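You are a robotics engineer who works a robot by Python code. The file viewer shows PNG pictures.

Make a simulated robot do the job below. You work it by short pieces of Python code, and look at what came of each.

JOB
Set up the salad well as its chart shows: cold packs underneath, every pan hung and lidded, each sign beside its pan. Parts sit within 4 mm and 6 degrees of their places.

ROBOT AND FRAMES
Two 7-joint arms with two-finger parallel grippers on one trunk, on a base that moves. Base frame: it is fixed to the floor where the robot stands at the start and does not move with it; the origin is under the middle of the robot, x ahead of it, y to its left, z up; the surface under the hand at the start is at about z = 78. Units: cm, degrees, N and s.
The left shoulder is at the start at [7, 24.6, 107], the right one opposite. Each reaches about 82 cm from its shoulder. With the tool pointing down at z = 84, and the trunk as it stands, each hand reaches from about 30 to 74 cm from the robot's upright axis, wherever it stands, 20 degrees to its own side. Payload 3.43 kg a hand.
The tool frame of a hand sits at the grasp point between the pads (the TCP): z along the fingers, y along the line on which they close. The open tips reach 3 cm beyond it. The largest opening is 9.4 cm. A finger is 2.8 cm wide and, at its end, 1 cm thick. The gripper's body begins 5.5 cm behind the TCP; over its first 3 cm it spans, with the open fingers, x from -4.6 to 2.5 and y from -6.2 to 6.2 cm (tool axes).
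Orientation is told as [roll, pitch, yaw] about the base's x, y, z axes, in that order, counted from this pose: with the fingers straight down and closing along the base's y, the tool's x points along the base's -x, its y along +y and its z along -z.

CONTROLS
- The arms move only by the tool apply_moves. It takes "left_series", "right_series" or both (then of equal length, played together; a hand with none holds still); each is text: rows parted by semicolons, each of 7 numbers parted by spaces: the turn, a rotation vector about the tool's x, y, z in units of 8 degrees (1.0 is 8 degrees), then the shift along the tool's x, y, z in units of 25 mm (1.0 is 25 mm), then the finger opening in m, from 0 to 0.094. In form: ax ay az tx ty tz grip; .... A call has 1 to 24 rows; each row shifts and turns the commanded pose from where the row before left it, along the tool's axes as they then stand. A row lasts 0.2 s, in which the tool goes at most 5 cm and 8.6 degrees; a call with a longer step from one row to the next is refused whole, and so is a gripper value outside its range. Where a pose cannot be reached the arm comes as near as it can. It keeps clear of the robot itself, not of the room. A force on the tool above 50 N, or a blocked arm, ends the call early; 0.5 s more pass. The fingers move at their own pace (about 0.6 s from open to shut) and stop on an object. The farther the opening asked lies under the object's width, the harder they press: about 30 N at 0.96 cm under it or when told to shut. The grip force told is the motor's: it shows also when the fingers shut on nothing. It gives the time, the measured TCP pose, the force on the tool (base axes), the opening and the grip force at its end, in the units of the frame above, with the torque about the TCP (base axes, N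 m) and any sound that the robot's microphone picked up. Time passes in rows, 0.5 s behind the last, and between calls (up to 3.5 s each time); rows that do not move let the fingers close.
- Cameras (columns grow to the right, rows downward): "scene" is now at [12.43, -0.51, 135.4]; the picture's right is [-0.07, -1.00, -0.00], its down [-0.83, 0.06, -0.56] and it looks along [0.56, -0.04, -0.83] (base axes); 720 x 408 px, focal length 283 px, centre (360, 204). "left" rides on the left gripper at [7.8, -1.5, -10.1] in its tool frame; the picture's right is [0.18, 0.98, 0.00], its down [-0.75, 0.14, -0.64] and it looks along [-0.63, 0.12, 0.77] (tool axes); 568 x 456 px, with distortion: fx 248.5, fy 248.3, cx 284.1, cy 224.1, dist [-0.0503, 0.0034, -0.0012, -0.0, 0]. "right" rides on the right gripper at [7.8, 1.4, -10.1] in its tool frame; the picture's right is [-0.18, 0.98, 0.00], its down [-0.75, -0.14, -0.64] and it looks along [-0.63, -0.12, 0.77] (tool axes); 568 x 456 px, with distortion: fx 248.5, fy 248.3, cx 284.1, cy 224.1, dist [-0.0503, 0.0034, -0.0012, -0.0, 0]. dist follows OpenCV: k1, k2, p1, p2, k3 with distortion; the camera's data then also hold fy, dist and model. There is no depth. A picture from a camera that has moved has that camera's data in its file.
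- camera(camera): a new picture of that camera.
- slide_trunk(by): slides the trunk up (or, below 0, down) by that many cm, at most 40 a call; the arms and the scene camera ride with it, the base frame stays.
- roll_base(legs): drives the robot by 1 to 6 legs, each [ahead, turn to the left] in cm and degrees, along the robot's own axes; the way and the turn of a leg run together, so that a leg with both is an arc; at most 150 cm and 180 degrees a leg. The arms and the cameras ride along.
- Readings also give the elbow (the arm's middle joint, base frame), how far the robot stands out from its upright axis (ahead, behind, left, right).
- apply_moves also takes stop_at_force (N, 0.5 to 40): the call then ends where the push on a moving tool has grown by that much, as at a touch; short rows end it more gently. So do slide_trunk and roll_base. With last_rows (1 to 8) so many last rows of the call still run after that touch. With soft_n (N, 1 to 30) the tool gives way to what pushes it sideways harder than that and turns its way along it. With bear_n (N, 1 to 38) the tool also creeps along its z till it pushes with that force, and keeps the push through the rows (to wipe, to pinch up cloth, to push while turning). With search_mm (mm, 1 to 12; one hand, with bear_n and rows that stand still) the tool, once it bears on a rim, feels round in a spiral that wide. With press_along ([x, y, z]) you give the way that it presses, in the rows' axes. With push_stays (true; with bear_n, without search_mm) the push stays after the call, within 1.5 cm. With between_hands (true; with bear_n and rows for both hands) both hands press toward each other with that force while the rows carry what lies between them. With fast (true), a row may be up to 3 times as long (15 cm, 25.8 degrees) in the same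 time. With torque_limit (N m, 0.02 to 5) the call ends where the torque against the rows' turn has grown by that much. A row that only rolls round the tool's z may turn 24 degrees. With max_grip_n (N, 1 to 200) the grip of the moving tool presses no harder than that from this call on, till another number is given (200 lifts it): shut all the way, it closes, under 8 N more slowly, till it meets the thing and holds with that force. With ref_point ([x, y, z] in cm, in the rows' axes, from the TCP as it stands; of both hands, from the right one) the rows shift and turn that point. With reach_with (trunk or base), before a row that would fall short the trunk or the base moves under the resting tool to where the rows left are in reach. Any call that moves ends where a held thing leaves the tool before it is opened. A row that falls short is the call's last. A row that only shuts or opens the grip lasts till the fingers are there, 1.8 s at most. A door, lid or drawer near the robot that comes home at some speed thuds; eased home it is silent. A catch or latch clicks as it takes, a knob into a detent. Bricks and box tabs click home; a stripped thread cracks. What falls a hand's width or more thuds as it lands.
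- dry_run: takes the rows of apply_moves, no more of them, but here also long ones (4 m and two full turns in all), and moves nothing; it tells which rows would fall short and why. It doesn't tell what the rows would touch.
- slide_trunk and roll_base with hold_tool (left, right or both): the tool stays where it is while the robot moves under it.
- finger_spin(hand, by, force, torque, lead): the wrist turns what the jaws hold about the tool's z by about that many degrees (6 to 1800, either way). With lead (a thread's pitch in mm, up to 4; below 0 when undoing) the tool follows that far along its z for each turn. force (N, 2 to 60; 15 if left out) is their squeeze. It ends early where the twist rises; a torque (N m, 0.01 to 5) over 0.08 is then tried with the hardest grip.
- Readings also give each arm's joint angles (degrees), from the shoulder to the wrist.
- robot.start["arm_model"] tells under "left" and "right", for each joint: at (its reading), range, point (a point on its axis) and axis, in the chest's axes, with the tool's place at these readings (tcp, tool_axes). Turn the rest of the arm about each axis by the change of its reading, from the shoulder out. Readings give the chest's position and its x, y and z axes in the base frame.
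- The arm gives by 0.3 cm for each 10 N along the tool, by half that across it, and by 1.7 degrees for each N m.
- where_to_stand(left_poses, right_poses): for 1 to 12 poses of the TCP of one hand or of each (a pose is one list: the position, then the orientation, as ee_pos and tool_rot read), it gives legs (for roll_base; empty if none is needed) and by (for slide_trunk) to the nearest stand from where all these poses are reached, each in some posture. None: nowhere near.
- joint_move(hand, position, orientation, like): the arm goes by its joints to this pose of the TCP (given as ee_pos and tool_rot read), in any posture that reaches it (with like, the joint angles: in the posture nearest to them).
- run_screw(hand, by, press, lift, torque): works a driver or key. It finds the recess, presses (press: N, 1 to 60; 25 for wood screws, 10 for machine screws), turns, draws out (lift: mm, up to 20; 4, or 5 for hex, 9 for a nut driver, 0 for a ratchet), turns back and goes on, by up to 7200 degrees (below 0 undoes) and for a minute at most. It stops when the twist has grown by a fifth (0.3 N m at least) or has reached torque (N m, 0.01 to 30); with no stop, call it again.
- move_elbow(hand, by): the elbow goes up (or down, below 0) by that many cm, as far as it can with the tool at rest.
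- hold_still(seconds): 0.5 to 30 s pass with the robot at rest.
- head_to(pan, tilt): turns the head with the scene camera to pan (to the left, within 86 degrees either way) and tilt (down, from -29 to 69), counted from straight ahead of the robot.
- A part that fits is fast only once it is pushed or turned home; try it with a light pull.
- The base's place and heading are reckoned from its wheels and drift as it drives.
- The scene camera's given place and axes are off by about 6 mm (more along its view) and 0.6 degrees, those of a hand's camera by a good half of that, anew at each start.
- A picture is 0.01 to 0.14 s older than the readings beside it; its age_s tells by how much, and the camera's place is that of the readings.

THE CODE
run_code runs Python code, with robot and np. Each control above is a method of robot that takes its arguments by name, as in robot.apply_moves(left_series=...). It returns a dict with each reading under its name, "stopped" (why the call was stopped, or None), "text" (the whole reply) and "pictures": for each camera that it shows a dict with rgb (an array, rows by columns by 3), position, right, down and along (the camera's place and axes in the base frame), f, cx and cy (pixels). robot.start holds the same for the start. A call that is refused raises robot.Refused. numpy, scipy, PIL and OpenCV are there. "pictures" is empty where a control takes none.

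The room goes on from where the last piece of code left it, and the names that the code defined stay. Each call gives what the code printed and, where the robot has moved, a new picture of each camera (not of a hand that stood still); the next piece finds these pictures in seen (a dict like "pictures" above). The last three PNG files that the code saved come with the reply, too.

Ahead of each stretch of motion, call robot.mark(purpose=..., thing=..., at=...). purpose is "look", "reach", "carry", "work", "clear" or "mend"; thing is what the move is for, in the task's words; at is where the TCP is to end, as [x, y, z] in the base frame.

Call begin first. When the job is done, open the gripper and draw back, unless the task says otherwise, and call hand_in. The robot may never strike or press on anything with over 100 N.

Request:
begin()

```text
The code runs in /workdir/runs/start0.
clock: 0.0
left_ee_pos: [55.57, 7.98, 109.63]
left_tool_rot: [0.0, 0.0, -0.1]
left_force: [-0.3, -1.4, -0.1]
left_ft_torque: [0.02, 0.02, -0.03]
left_opening: 9.42
left_finger_force: 0.1
left_joint angles: [146.8, -2.5, 27.0, 65.8, 18.4, -100.3, 56.7]
left_elbow: [24.97, 21.96, 129.89]
right_ee_pos: [29.39, -20.62, 110.99]
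right_tool_rot: [0.0, 0.0, 0.1]
right_force: [0.0, 0.9, 0.0]
right_ft_torque: [-0.03, 0.01, 0.02]
right_opening: 9.4
right_finger_force: 0.0
right_joint angles: [157.2, 62.8, 67.5, 129.4, 91.5, 127.2, -159.7]
right_elbow: [14.27, -49.09, 121.18]
trunk travel left (down, up): [-65.0, 19.0]
robot x, y, heading: [0.2, 0.36, -0.3]
stands out: [61.5, 27.2, 30.9, 56.1]
chest position: [-0.06, -0.03, 106.98]
chest axes: [[1.0, 0.0, -0.0001], [0.0, 1.0, 0.0001], [0.0001, -0.0001, 1.0]]
head pan, tilt: [-3.9, 56.0]
at 0 s; pictures: scene, right, left
```

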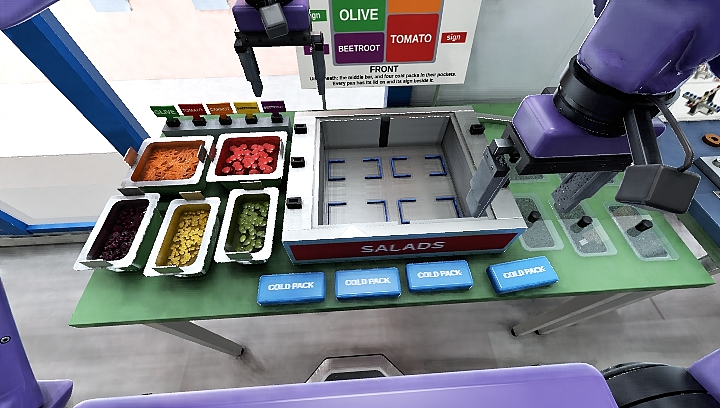

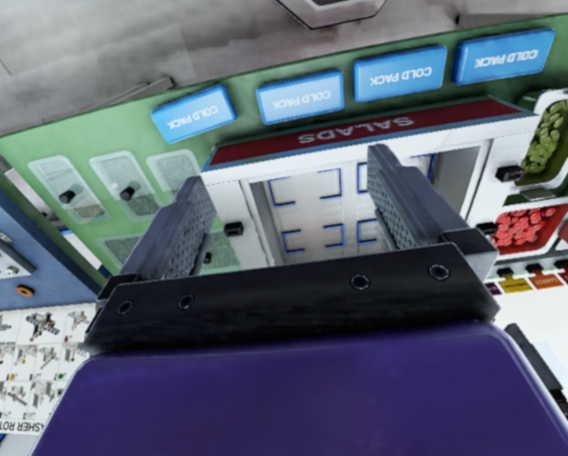

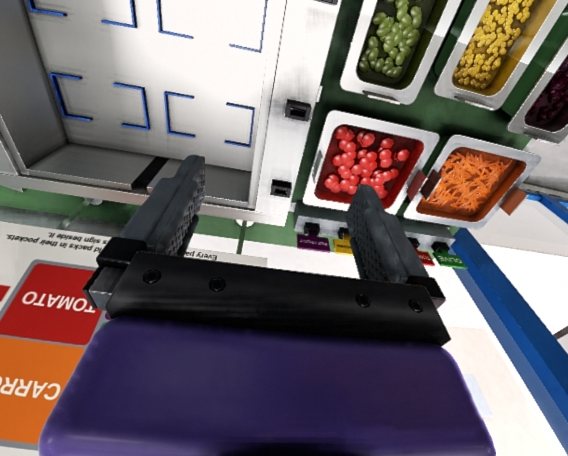

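```python
import numpy as np, cv2, json, os
from PIL import Image
print(robot.start.keys())
for k,v in robot.start.items():
    if k not in('pictures','text'): print(k, v)
for k,p in robot.start['pictures'].items():
    print(k,{a:(b if a!='rgb' else b.shape) for a,b in p.items()})
def save(rgb,name,box=None,s=3):
    im=Image.fromarray(np.asarray(rgb).astype(np.uint8))
    if box: im=im.crop(box)
    im=im.resize((int(im.width*s),int(im.height*s)),Image.LANCZOS); im.save(name)
P0=robot.start['pictures']
save(P0['scene']['rgb'],'a.png',(60,80,320,300),5)
save(P0['scene']['rgb'],'b.png',(270,0,560,310),4)
save(P0['scene']['rgb'],'c.png',(480,80,720,300),5)
print(os.getcwd())
```

```text
dict_keys(['stopped', 'text', 'clock', 'left_ee_pos', 'left_tool_rot', 'left_force', 'left_ft_torque', 'left_opening', 'left_finger_force', 'left_joint angles', 'left_elbow', 'right_ee_pos', 'right_tool_rot', 'right_force', 'right_ft_torque', 'right_opening', 'right_finger_force', 'right_joint angles', 'right_elbow', 'trunk travel left (down, up)', 'robot x, y, heading', 'stands out', 'chest position', 'chest axes', 'head pan, tilt', 'pictures', 'arm_model'])
stopped None
clock 0.0
left_ee_pos [55.57, 7.98, 109.63]
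left_tool_rot [0.0, 0.0, -0.1]
left_force [-0.3, -1.4, -0.1]
left_ft_torque [0.02, 0.02, -0.03]
left_opening 9.42
left_finger_force 0.1
left_joint angles [146.8, -2.5, 27.0, 65.8, 18.4, -100.3, 56.7]
left_elbow [24.97, 21.96, 129.89]
right_ee_pos [29.39, -20.62, 110.99]
right_tool_rot [0.0, 0.0, 0.1]
right_force [0.0, 0.9, 0.0]
right_ft_torque [-0.03, 0.01, 0.02]
right_opening 9.4
right_finger_force 0.0
right_joint angles [157.2, 62.8, 67.5, 129.4, 91.5, 127.2, -159.7]
right_elbow [14.27, -49.09, 121.18]
trunk travel left (down, up) [-65.0, 19.0]
robot x, y, heading [0.2, 0.36, -0.3]
stands out [61.5, 27.2, 30.9, 56.1]
chest position [-0.06, -0.03, 106.98]
chest axes [[1.0, 0.0, -0.0001], [0.0, 1.0, 0.0001], [0.0001, -0.0001, 1.0]]
head pan, tilt [-3.9, 56.0]
arm_model {'left': {'at': [146.84, -2.53, 27.05, 65.77, 18.36, -100.28, 56.75], 'range': [[-66.0, 170.0], [-23.0, 147.0], [-147.0, 147.0], [2.0, 144.0], [-164.0, 164.0], [-164.0, 164.0], [-172.0, 172.0]], 'point': [[6.99, 17.72, 0.01], [6.99, 24.64, 0.0], [11.73, 24.26, 7.27], [24.99, 22.01, 22.73], [35.14, 17.82, 24.36], [55.48, 7.98, 21.72], [55.48, 7.99, 16.22]], 'axis': [[0.0, -1.0, 0.0001], [-0.8372, 0.0001, 0.5469], [-0.5464, 0.0441, -0.8364], [0.4023, 0.8897, -0.2158], [-0.8941, 0.4324, 0.1162], [-0.7242, -0.475, 0.4999], [-0.0002, -0.0002, 1.0]], 'slides': [False, False, False, False, False, False, False], 'tcp': [55.48, 7.99, 2.72], 'tool_axes': [[-1.0, -0.0001, -0.0002], [-0.0001, 1.0, 0.0002], [0.0002, 0.0002, -1.0]]}, 'right': {'at': [157.24, 62.81, 67.47, 129.4, 91.47, 127.22, -159.74], 'range': [[-66.0, 170.0], [-23.0, 147.0], [-147.0, 147.0], [2.0, 144.0], [-164.0, 164.0], [-164.0, 164.0], [-172.0, 172.0]], 'point': [[6.99, -17.69, 0.01], [6.99, -24.62, 0.01], [8.52, -32.34, 3.67], [14.09, -49.12, 14.02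], [20.11, -40.83, 18.31], [29.35, -20.57, 22.94], [29.35, -20.57, 17.44]], 'axis': [[0.0, -1.0, 0.0001], [0.9222, 0.0, -0.3867], [0.1767, -0.8894, 0.4215], [-0.7201, 0.1751, 0.6715], [0.4063, 0.8908, 0.2034], [-0.2997, 0.8124, -0.5002], [0.0002, 0.0, -1.0]], 'slides': [False, False, False, False, False, False, False], 'tcp': [29.36, -20.57, 3.94], 'tool_axes': [[-1.0, 0.0001, -0.0002], [0.0001, 1.0, 0.0], [0.0002, 0.0, -1.0]]}}
scene {'position': array([ 12.43,  -0.51, 135.4 ]), 'right': array([-6.740e-02, -9.977e-01, -1.000e-04]), 'down': array([-0.8273,  0.0559, -0.559 ]), 'along': array([ 0.5577, -0.0376, -0.8292]), 'f': 283.4, 'cx': 360.0, 'cy': 204.0, 'age_s': 0.039, 'rgb': (408, 720, 3)}
right {'position': array([ 21.64, -19.09, 121.15]), 'right': array([1.840e-01, 9.829e-01, 6.000e-04]), 'down': array([ 0.7541, -0.1416,  0.6413]), 'along': array([ 0.6305, -0.1175, -0.7673]), 'f': 248.5, 'cx': 284.1, 'cy': 224.1, 'fy': 248.3, 'dist': array([-0.0503,  0.0034, -0.0012, -0.    ,  0.    ]), 'model': 'radial', 'age_s': 0.02, 'rgb': (456, 568, 3)}
left {'position': array([ 47.79,   6.5 , 119.79]), 'right': array([-1.842e-01,  9.829e-01,  6.000e-04]), 'down': array([0.7542, 0.141 , 0.6414]), 'along': array([ 0.6303,  0.1186, -0.7672]), 'f': 248.5, 'cx': 284.1, 'cy': 224.1, 'fy': 248.3, 'dist': array([-0.0503,  0.0034, -0.0012, -0.    ,  0.    ]), 'model': 'radial', 'age_s': 0.025, 'rgb': (456, 568, 3)}
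/workdir/runs/start0
at 0 s; pictures: a.png, b.png, c.png
```

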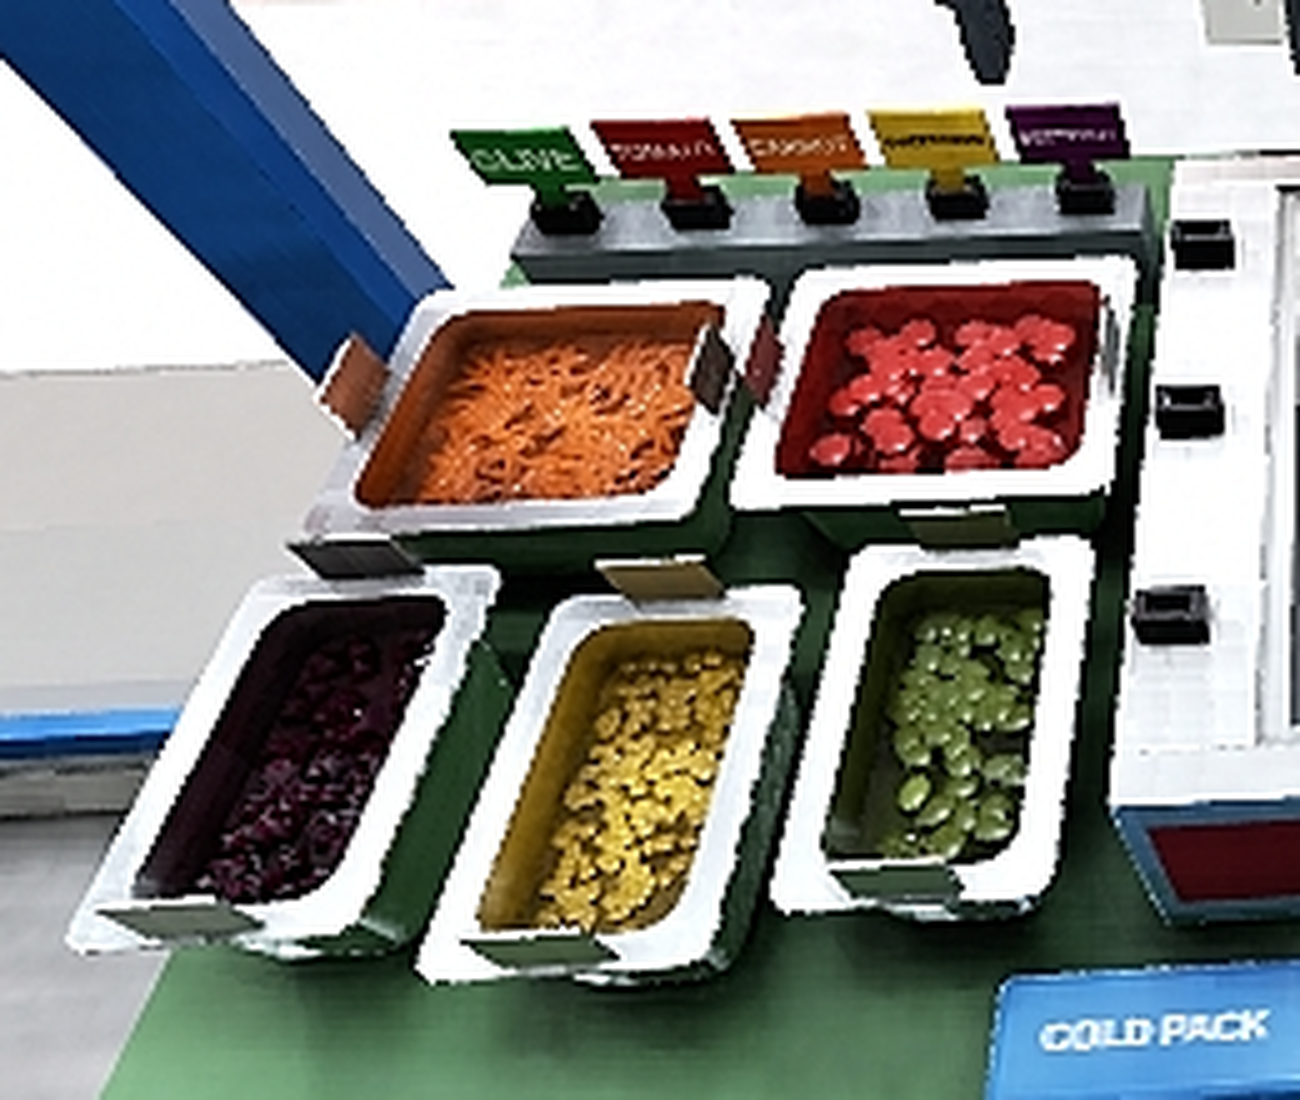

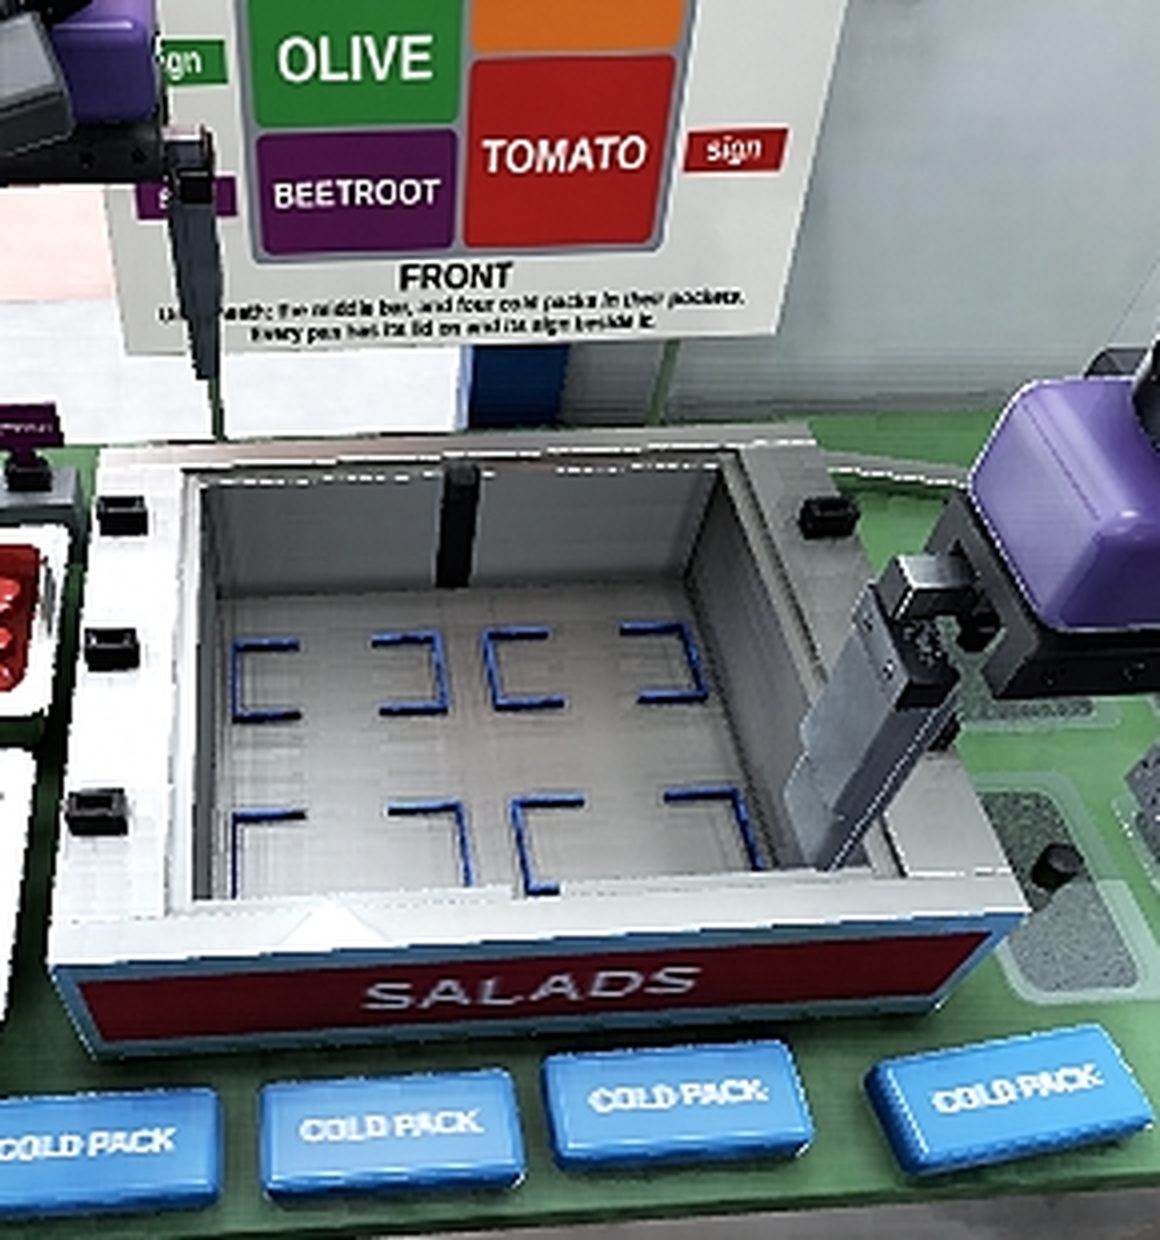

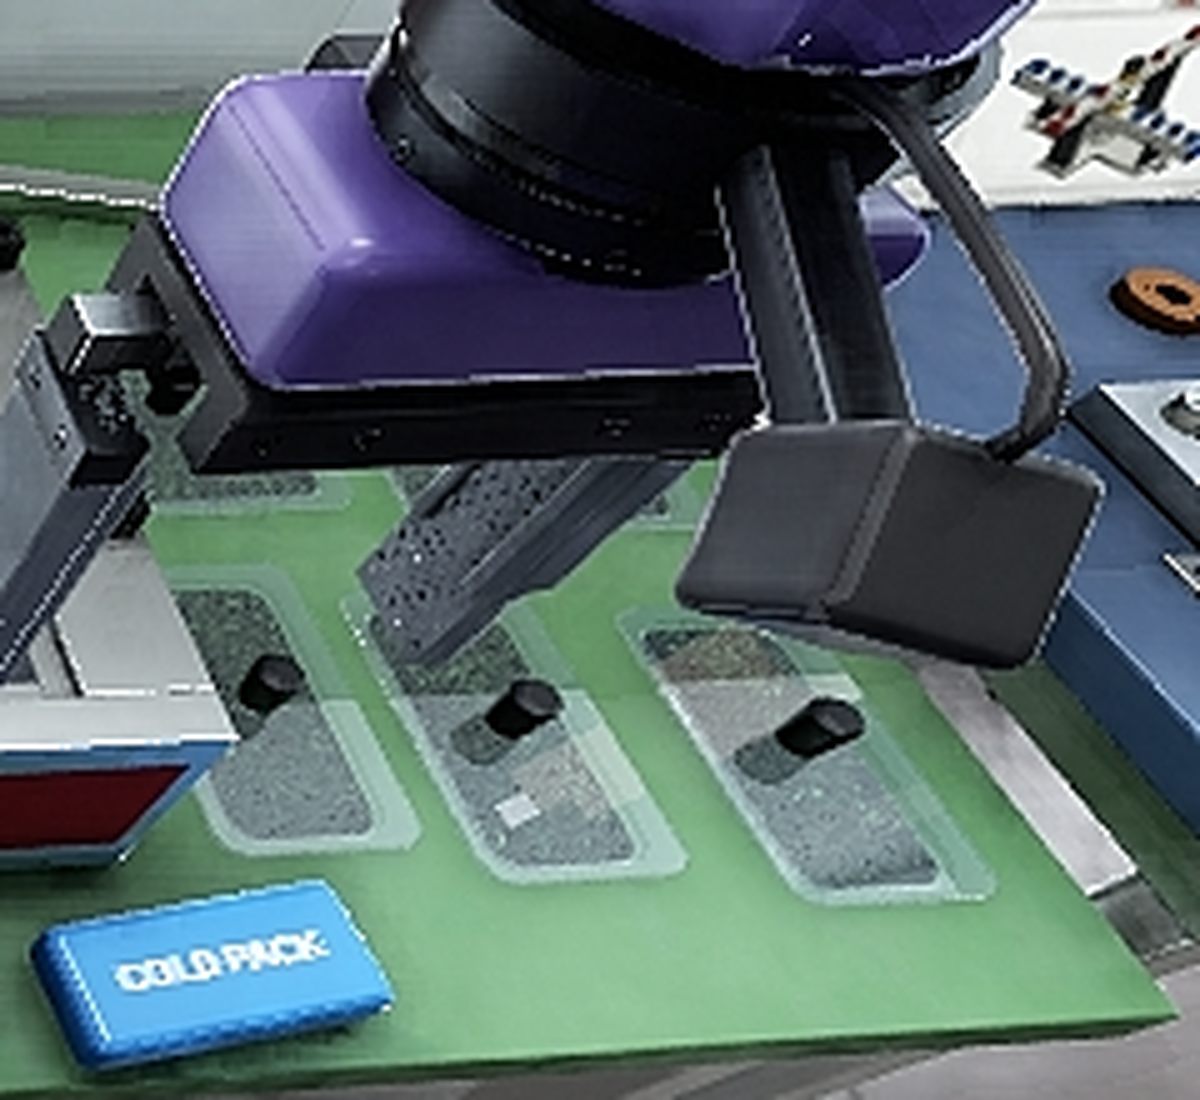

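```python
robot.mark(purpose="look", thing="the chart", at=[55.57,7.98,109.63])
r=robot.head_to(pan=-8,tilt=28)
print(r['text'])
p=robot.camera(camera='scene')['pictures']['scene']
S1=p
save(p['rgb'],'a.png',(220,40,520,320),4)
```

```text
clock: 1.3
left_ee_pos: [55.57, 7.98, 109.63]
left_tool_rot: [0.0, 0.0, -0.1]
left_force: [-0.2, 0.4, 1.2]
left_ft_torque: [-0.02, -0.02, -0.01]
left_opening: 9.42
left_finger_force: 0.0
left_joint angles: [146.8, -2.5, 27.1, 65.8, 18.4, -100.3, 56.7]
left_elbow: [24.97, 21.96, 129.89]
right_ee_pos: [29.4, -20.62, 110.99]
right_tool_rot: [0.0, 0.0, 0.1]
right_force: [0.2, 0.6, -0.9]
right_ft_torque: [0.02, -0.02, -0.01]
right_opening: 9.4
right_finger_force: 0.0
right_joint angles: [157.2, 62.8, 67.5, 129.4, 91.5, 127.2, -159.7]
right_elbow: [14.27, -49.09, 121.18]
trunk travel left (down, up): [-65.0, 19.0]
robot x, y, heading: [0.2, 0.36, -0.3]
stands out: [61.5, 27.2, 30.9, 56.1]
chest position: [-0.06, -0.03, 106.98]
chest axes: [[1.0, 0.0, -0.0001], [0.0, 1.0, 0.0001], [0.0001, -0.0001, 1.0]]
head pan, tilt: [-7.9, 28.1]
at 1 s; pictures: scene, a.png
```

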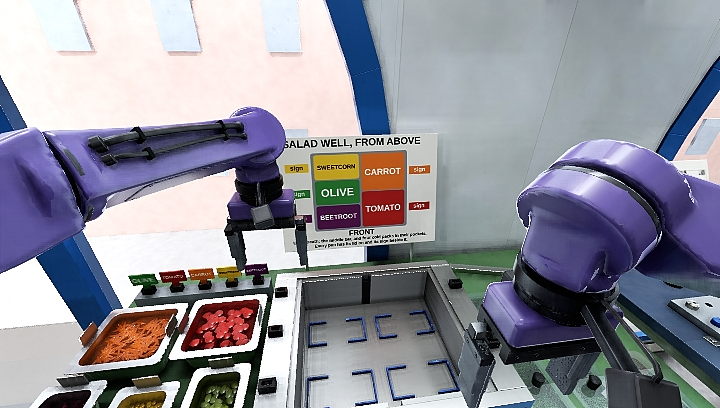

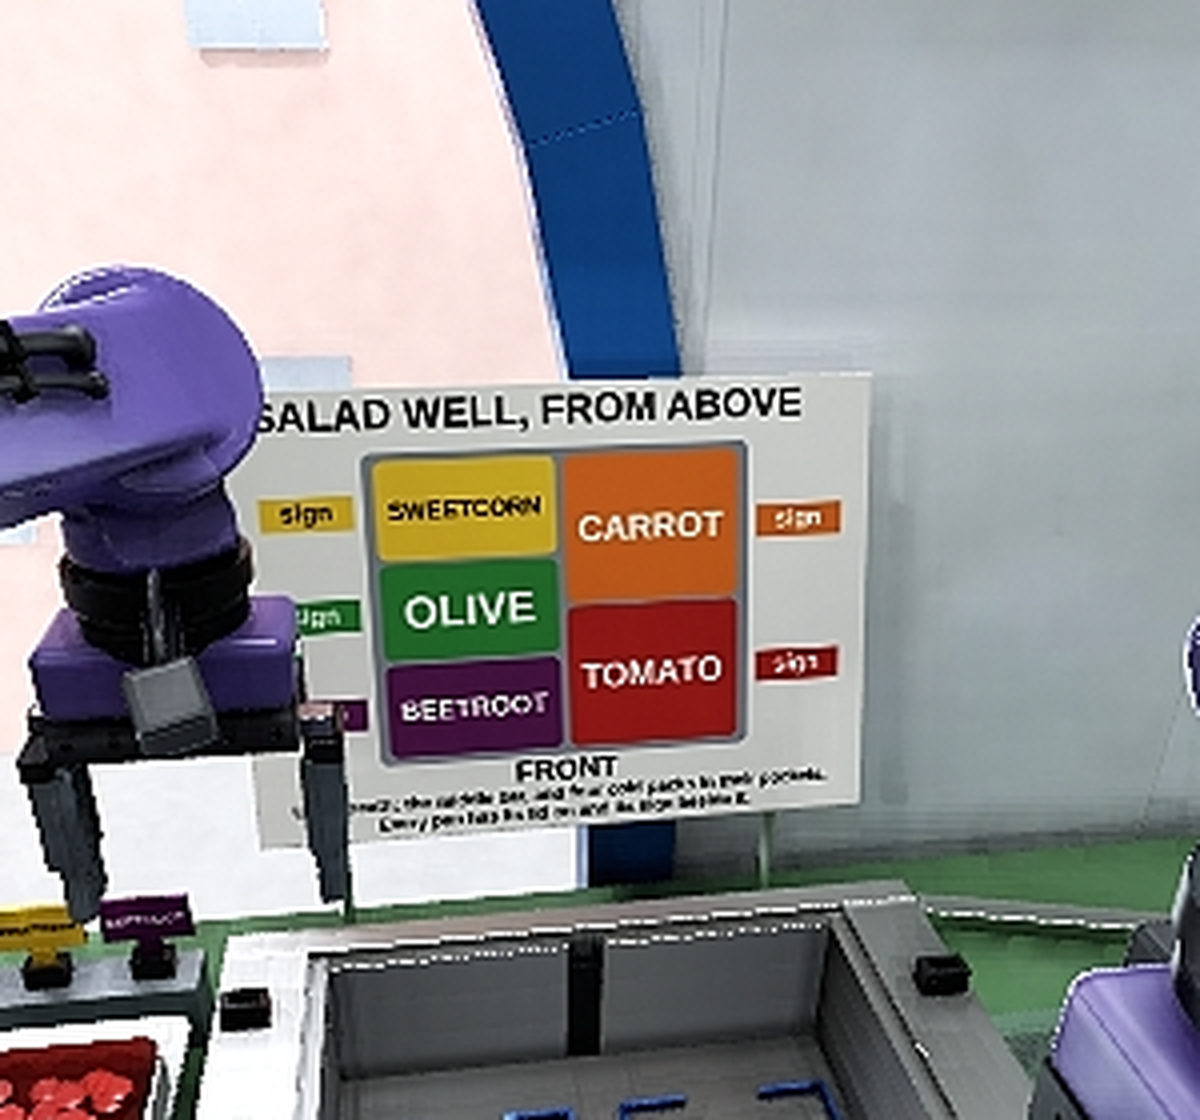

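```python
r=robot.head_to(pan=-4,tilt=58)
S2=robot.camera(camera='scene')['pictures']['scene']
from scipy.spatial.transform import Rotation as Rot
def ray(p,u,v):
    if 'dist' in p:
        K=np.array([[p['f'],0,p['cx']],[0,p['fy'],p['cy']],[0,0,1]])
        x,y=cv2.undistortPoints(np.array([[[u,v]]],float),K,np.array(p['dist']))[0,0]
    else:
        x,y=(u-p['cx'])/p['f'],(v-p['cy'])/p['f']
    d=np.array(p['along'])+x*np.array(p['right'])+y*np.array(p['down'])
    return np.array(p['position'],float),d/np.linalg.norm(d)
def onz(p,u,v,z):
    o,d=ray(p,u,v); return o+d*(z-o[2])/d[2]
def proj(p,X):
    X=np.atleast_2d(np.array(X,float))-np.array(p['position'])
    c=np.stack([X@np.array(p['right']),X@np.array(p['down']),X@np.array(p['along'])],1)
    x,y=c[:,0]/c[:,2],c[:,1]/c[:,2]
    if 'dist' in p:
        k1,k2,p1,p2,k3=p['dist']; r2=x*x+y*y; rad=1+k1*r2+k2*r2**2+k3*r2**3
        x,y=x*rad+2*p1*x*y+p2*(r2+2*x*x), y*rad+p1*(r2+2*y*y)+2*p2*x*y
    return np.stack([p['cx']+p['f']*x,p['cy']+p.get('fy',p['f'])*y],1)
def tri(obs):
    A=np.zeros((3,3));b=np.zeros(3);rs=[]
    for p,u,v in obs:
        o,d=ray(p,u,v);M=np.eye(3)-np.outer(d,d);A+=M;b+=M@o;rs.append((M,o))
    X=np.linalg.solve(A,b)
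    return X,[round(float(np.linalg.norm(M@(X-o))),2) for M,o in rs]
def zoom(p,name,box,s=5,pts=None,gam=1.0,step=10):
    rgb=np.asarray(p['rgb']).astype(np.uint8)
    x0,y0,x1,y1=box
    im=cv2.resize(rgb[y0:y1,x0:x1],None,fx=s,fy=s,interpolation=cv2.INTER_CUBIC)
    if gam!=1: im=(255*(im/255.)**gam).astype(np.uint8)
    im=np.ascontiguousarray(im)
    for x in range((x0//step+1)*step,x1,step):
        X=int((x-x0+0.5)*s); cv2.line(im,(X,0),(X,8),(255,0,255),1)
        if x%(2*step)==0: cv2.putText(im,str(x),(X-14,22),0,0.45,(255,0,255),1)
    for y in range((y0//step+1)*step,y1,step):
        Y=int((y-y0+0.5)*s); cv2.line(im,(0,Y),(8,Y),(255,0,255),1)
        if y%(2*step)==0: cv2.putText(im,str(y),(10,Y+4),0,0.45,(255,0,255),1)
    if pts is not None:
        for u,v in pts:
            cv2.drawMarker(im,(int((u-x0+0.5)*s),int((v-y0+0.5)*s)),(255,0,0),cv2.MARKER_CROSS,10,1)
    Image.fromarray(im).save(name)
def ortho(p,z,xr,yr,name,s=20,gam=1.0,lines=None,grid=True):
    # top view: up = +x, left = +y
    xs=np.arange(xr[1],xr[0],-1/s); ys=np.arange(yr[1],yr[0],-1/s)
    XX,YY=np.meshgrid(xs,ys,indexing='ij')
    P=np.stack([XX.ravel(),YY.ravel(),np.full(XX.size,z)],1)
    uv=proj(p,P).astype(np.float32)
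    c=P-np.array(p['position']); al=c@np.array(p['along']); bad=al<0.45*np.linalg.norm(c,axis=1)
    uv[bad]=-100
    im=cv2.remap(np.asarray(p['rgb']).astype(np.uint8),uv[:,0].reshape(XX.shape),uv[:,1].reshape(XX.shape),cv2.INTER_CUBIC)
    if gam!=1: im=(255*(im/255.)**gam).astype(np.uint8)
    im=np.ascontiguousarray(im)
    st=5 if s<30 else (2 if s<60 else 1)
    for x in range(int(np.ceil(xr[0])),int(xr[1])+1):
        Y=int(round((xr[1]-x)*s)); cv2.line(im,(0,Y),(12 if x%st==0 else 5,Y),(255,0,255),1)
        if x%st==0: cv2.putText(im,str(x),(14,Y+4),0,0.45,(255,0,255),1)
    for y in range(int(np.ceil(yr[0])),int(yr[1])+1):
        X=int(round((yr[1]-y)*s)); cv2.line(im,(X,0),(X,12 if y%st==0 else 5),(255,0,255),1)
        if y%st==0: cv2.putText(im,str(y),(X-10,26),0,0.45,(255,0,255),1)
    if grid:
        for x in range(int(np.ceil(xr[0])),int(xr[1])+1):
            for y in range(int(np.ceil(yr[0])),int(yr[1])+1):
                if x%st==0 and y%st==0: cv2.circle(im,(int(round((yr[1]-y)*s)),int(round((xr[1]-x)*s))),1,(255,0,255),-1)
    if lines:
        for L in lines:
            q=np.array([[(yr[1]-a[1])*s,(xr[1]-a[0])*s] for a in L]).round().astype(np.int32)
            cv2.polylines(im,[q],False,(255,0,0),1)
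    if name: Image.fromarray(im).save(name)
    return im
ortho(S2,78,(15,85),(-65,55),'a.png',s=13)
zoom(P0['right'],'b.png',(0,0,568,300),3)
zoom(P0['left'],'c.png',(0,0,568,300),3)
```

```text
at 3 s; pictures: scene, a.png, b.png, c.png
```

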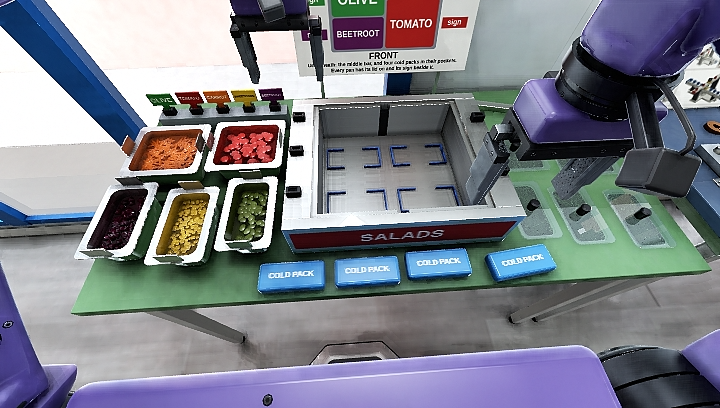

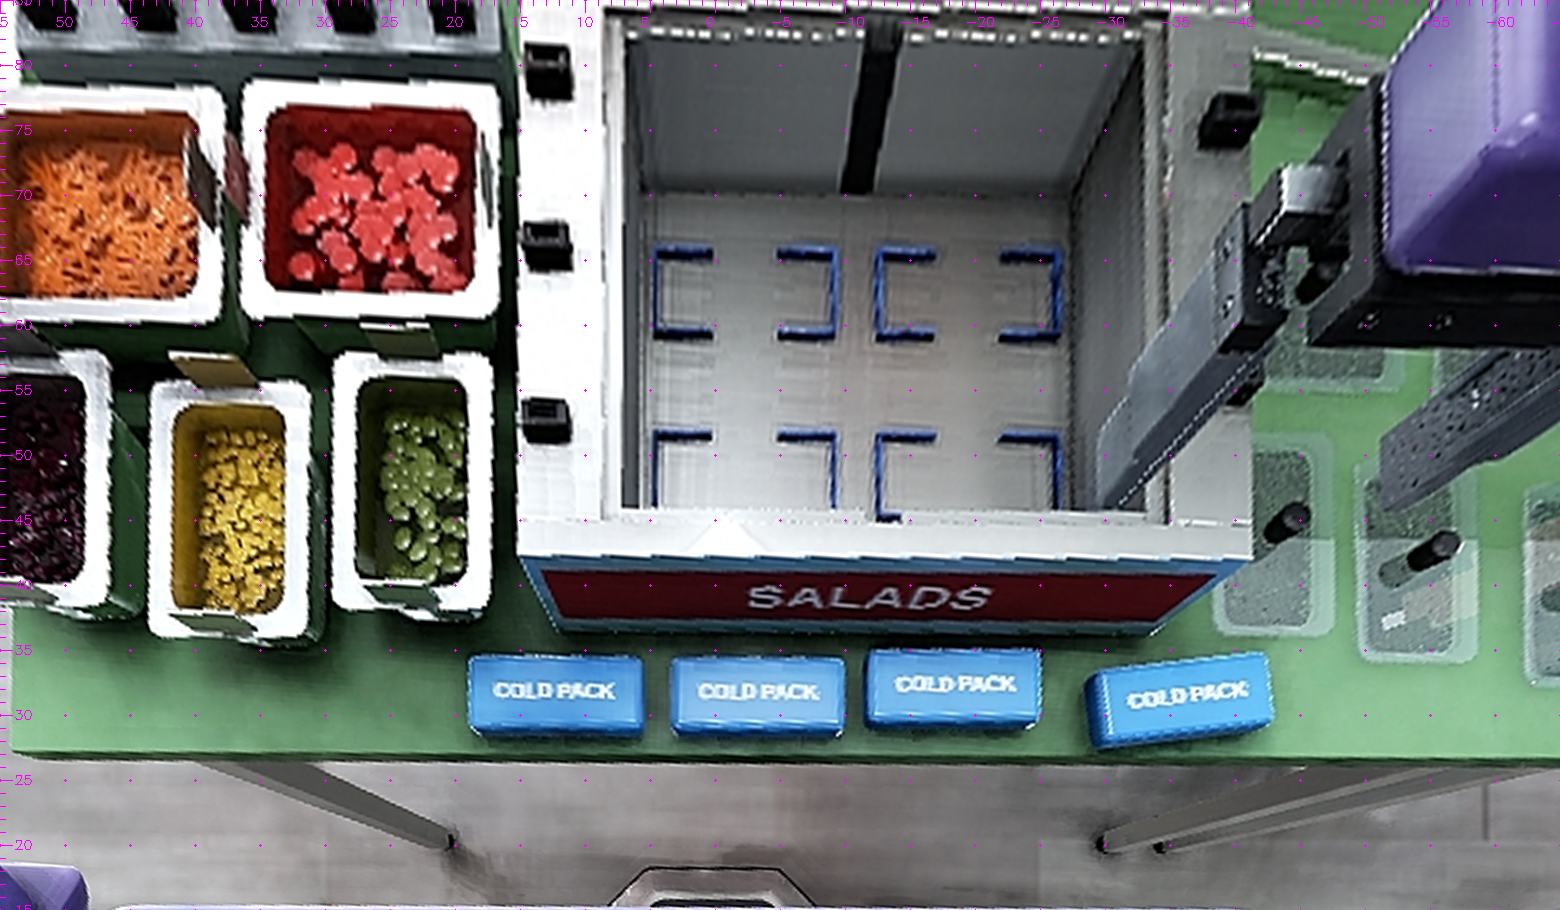

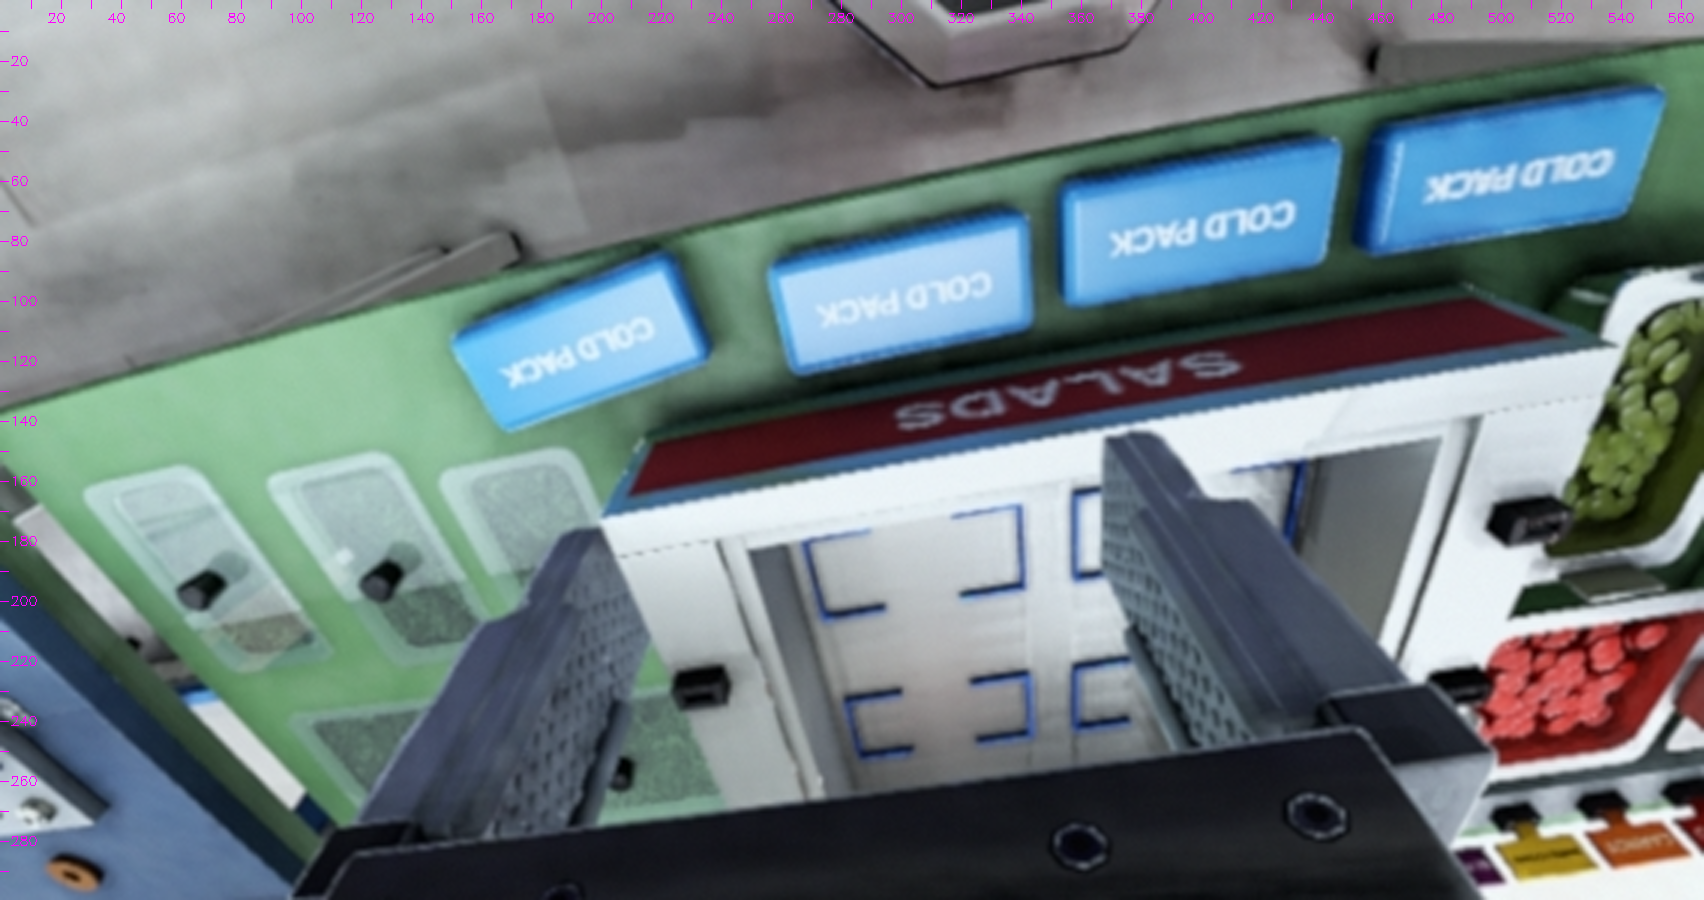

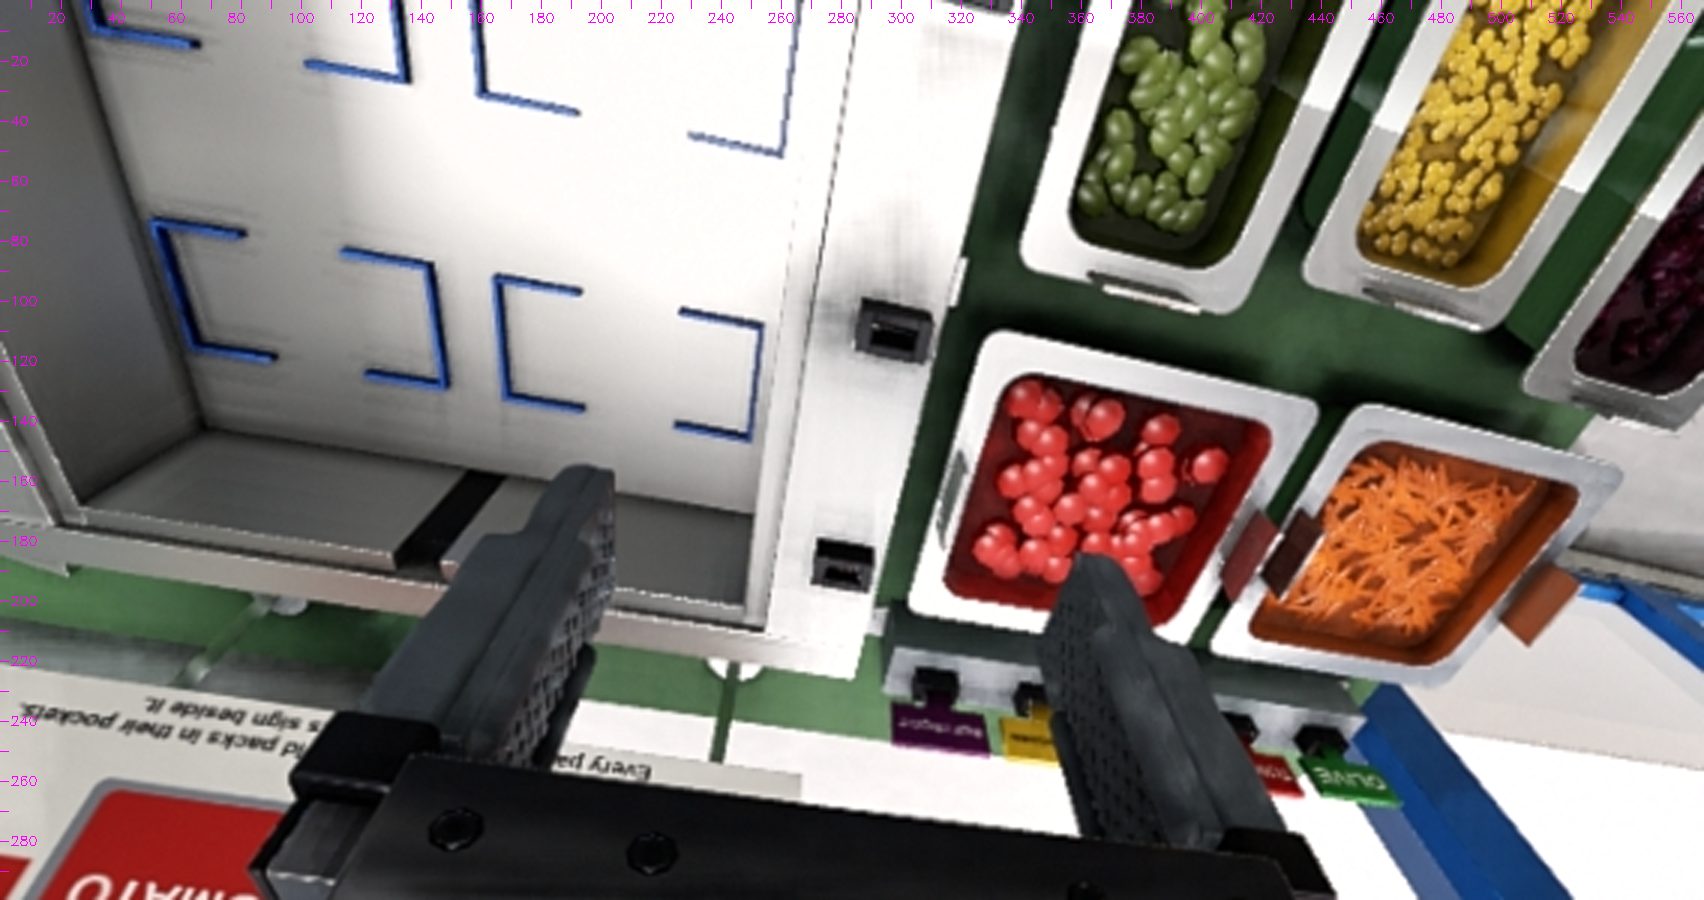

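```python
zoom(S2,'a.png',(270,85,540,300),6)
zoom(P0['right'],'b.png',(190,20,568,290),4.5)
zoom(P0['left'],'c.png',(0,0,330,240),5,gam=1.6)
```

```text
at 3 s; pictures: a.png, b.png, c.png
```

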